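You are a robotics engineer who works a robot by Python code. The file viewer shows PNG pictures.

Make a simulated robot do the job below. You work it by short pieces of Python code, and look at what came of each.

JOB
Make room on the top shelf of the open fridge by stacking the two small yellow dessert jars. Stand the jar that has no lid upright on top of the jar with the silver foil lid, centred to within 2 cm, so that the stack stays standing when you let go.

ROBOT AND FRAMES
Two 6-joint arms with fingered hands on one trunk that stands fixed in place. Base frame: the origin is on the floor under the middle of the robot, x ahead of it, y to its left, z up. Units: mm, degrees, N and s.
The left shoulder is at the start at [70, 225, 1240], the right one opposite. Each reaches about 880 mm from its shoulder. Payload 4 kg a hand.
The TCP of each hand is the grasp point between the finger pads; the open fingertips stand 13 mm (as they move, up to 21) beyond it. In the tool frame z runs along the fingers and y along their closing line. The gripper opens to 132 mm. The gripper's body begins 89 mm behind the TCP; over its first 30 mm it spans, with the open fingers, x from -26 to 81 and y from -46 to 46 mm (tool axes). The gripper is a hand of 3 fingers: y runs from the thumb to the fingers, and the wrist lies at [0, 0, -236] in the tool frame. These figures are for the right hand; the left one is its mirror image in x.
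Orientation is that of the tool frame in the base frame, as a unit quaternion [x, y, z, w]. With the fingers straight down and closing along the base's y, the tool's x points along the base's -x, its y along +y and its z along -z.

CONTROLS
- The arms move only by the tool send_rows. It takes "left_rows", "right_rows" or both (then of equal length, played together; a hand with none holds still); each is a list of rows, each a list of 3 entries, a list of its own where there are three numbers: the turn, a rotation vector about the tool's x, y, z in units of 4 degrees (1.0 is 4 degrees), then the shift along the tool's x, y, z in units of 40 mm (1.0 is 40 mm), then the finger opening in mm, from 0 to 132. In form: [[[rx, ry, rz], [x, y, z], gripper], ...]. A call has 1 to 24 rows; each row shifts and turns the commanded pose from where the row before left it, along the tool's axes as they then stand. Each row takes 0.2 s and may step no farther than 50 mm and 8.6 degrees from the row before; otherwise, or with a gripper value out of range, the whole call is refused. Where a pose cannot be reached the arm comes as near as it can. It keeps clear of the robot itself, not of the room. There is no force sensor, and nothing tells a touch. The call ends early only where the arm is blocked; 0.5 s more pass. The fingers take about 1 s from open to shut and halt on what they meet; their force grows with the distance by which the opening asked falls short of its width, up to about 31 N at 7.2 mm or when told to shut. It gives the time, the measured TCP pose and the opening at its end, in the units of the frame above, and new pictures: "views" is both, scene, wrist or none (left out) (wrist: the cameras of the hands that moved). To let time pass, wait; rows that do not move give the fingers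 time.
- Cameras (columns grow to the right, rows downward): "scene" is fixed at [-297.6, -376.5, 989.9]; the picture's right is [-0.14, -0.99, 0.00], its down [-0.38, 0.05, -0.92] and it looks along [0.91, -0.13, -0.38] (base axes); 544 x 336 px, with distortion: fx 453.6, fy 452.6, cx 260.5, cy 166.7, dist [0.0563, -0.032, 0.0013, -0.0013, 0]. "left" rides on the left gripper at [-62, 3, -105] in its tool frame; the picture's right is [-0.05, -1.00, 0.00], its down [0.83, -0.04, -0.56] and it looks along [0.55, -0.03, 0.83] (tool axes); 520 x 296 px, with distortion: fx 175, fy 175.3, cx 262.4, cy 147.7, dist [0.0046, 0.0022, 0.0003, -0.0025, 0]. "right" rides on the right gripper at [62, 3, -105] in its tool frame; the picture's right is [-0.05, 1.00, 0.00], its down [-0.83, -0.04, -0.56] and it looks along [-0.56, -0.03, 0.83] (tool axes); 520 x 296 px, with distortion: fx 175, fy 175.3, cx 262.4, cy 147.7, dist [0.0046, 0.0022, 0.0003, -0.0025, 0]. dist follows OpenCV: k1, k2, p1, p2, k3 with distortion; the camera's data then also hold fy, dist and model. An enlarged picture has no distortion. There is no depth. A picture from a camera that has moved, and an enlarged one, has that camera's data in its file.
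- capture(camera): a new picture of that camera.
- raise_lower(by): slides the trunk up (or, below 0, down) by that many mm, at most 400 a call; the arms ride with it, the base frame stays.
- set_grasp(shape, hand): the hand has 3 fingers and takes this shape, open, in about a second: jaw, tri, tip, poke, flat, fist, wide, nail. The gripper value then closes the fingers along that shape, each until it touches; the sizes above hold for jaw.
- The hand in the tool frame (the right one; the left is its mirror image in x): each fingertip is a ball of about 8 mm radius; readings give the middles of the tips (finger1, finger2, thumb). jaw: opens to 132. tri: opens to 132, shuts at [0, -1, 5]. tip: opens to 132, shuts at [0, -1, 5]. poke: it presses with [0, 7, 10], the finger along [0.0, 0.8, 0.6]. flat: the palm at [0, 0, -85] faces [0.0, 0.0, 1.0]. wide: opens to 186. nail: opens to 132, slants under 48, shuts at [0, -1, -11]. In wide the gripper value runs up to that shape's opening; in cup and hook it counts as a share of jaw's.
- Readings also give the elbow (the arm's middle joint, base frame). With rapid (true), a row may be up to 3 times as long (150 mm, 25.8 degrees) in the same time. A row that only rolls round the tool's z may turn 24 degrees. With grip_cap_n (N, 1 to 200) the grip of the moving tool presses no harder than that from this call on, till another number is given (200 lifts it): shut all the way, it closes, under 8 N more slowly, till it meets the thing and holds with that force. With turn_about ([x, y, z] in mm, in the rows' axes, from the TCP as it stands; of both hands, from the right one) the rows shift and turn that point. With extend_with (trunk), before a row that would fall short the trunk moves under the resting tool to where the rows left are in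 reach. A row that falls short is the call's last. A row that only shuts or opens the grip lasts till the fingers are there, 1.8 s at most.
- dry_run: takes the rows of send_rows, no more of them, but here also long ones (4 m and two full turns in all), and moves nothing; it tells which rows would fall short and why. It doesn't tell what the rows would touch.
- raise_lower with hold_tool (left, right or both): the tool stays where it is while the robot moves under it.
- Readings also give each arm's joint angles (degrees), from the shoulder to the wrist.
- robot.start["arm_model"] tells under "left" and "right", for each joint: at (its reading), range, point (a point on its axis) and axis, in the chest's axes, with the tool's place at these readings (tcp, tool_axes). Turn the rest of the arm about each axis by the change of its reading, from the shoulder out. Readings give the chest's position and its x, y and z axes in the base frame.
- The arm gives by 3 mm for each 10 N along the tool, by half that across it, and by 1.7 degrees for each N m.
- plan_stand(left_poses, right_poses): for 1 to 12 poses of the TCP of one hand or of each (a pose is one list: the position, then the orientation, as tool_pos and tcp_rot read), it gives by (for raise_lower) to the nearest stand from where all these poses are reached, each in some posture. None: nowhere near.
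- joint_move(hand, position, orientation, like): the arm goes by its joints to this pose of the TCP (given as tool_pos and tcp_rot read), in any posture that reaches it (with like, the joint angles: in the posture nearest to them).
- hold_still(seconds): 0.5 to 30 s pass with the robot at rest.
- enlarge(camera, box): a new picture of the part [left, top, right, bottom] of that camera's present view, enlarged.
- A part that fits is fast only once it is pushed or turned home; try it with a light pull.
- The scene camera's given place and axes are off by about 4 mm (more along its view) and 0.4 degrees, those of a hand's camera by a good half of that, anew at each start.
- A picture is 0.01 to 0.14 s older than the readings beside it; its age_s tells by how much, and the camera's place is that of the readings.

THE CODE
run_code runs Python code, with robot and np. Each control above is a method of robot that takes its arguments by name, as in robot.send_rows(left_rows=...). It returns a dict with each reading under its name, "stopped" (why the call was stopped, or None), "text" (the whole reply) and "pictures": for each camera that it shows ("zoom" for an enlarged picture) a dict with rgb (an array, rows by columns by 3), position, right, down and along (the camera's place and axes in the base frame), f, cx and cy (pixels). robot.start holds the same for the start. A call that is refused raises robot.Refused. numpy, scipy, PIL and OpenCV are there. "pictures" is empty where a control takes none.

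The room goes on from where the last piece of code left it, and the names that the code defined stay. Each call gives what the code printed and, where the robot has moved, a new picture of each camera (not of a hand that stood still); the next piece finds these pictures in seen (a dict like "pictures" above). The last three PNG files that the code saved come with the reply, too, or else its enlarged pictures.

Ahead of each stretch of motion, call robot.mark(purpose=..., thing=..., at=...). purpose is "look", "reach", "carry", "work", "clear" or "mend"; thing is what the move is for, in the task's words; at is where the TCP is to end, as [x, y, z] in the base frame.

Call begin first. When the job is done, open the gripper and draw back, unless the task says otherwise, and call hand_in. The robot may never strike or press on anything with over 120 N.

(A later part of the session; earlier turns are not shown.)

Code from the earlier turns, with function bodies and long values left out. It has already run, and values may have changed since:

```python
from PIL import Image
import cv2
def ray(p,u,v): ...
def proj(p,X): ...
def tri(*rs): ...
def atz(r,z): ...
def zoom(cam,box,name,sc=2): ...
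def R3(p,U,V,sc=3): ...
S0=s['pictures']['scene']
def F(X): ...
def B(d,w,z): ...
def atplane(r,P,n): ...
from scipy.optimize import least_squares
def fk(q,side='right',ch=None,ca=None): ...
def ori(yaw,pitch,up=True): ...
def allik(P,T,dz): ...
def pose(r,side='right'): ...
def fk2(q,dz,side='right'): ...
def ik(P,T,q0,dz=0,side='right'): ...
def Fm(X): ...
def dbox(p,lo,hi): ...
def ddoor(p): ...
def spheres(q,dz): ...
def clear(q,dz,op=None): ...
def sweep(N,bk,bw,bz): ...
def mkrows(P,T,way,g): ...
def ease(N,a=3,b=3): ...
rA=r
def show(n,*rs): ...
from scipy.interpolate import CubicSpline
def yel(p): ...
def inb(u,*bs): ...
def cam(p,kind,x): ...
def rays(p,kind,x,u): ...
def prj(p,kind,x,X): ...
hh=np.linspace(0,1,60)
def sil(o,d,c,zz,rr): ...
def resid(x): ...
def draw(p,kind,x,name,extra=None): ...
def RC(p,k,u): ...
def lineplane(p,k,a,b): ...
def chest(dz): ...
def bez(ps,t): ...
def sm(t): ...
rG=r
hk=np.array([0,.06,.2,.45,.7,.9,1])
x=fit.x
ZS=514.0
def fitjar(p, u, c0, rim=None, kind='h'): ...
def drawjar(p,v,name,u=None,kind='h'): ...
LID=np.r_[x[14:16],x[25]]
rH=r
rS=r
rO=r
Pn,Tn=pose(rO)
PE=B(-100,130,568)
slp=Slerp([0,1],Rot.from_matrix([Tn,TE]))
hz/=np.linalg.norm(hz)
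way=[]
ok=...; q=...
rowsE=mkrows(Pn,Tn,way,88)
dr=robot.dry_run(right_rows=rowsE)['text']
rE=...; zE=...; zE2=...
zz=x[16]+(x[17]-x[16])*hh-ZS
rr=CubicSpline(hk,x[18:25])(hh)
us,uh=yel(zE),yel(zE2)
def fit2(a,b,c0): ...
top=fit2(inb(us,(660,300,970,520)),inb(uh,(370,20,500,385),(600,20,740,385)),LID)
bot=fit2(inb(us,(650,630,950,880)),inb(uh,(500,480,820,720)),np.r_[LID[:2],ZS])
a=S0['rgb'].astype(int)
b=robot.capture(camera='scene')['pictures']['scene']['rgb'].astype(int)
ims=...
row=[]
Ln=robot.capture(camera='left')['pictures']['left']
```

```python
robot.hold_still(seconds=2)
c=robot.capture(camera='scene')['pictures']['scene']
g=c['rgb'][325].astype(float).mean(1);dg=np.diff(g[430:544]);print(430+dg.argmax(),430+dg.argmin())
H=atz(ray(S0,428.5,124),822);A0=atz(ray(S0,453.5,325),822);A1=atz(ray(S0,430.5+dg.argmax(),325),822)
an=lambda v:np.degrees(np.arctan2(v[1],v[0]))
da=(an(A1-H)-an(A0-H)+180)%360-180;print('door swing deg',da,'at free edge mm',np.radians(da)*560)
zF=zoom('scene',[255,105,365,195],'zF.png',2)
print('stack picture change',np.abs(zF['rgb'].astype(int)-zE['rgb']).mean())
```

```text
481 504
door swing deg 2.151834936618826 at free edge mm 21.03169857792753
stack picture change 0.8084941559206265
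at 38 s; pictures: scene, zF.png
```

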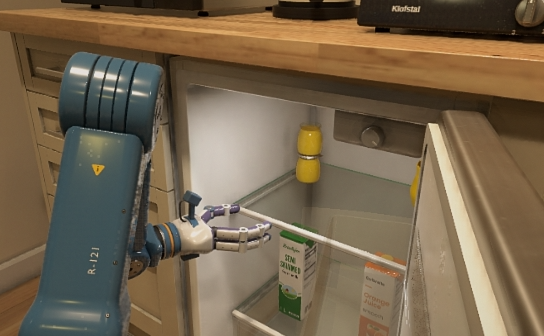

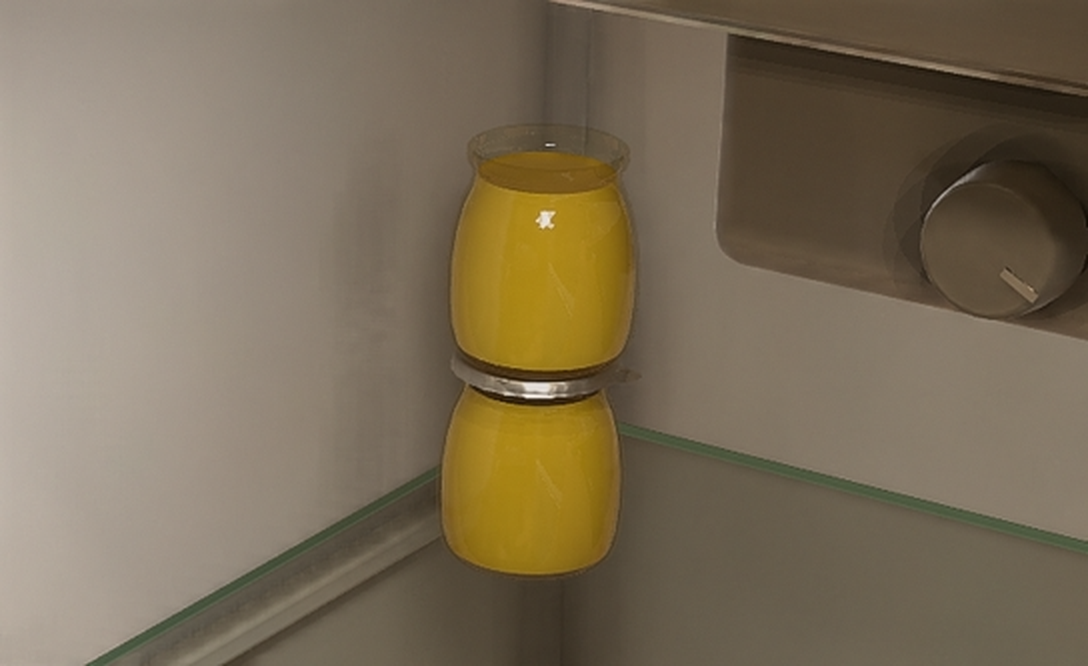

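Request:
hand_in()

```text
Handed in.
```

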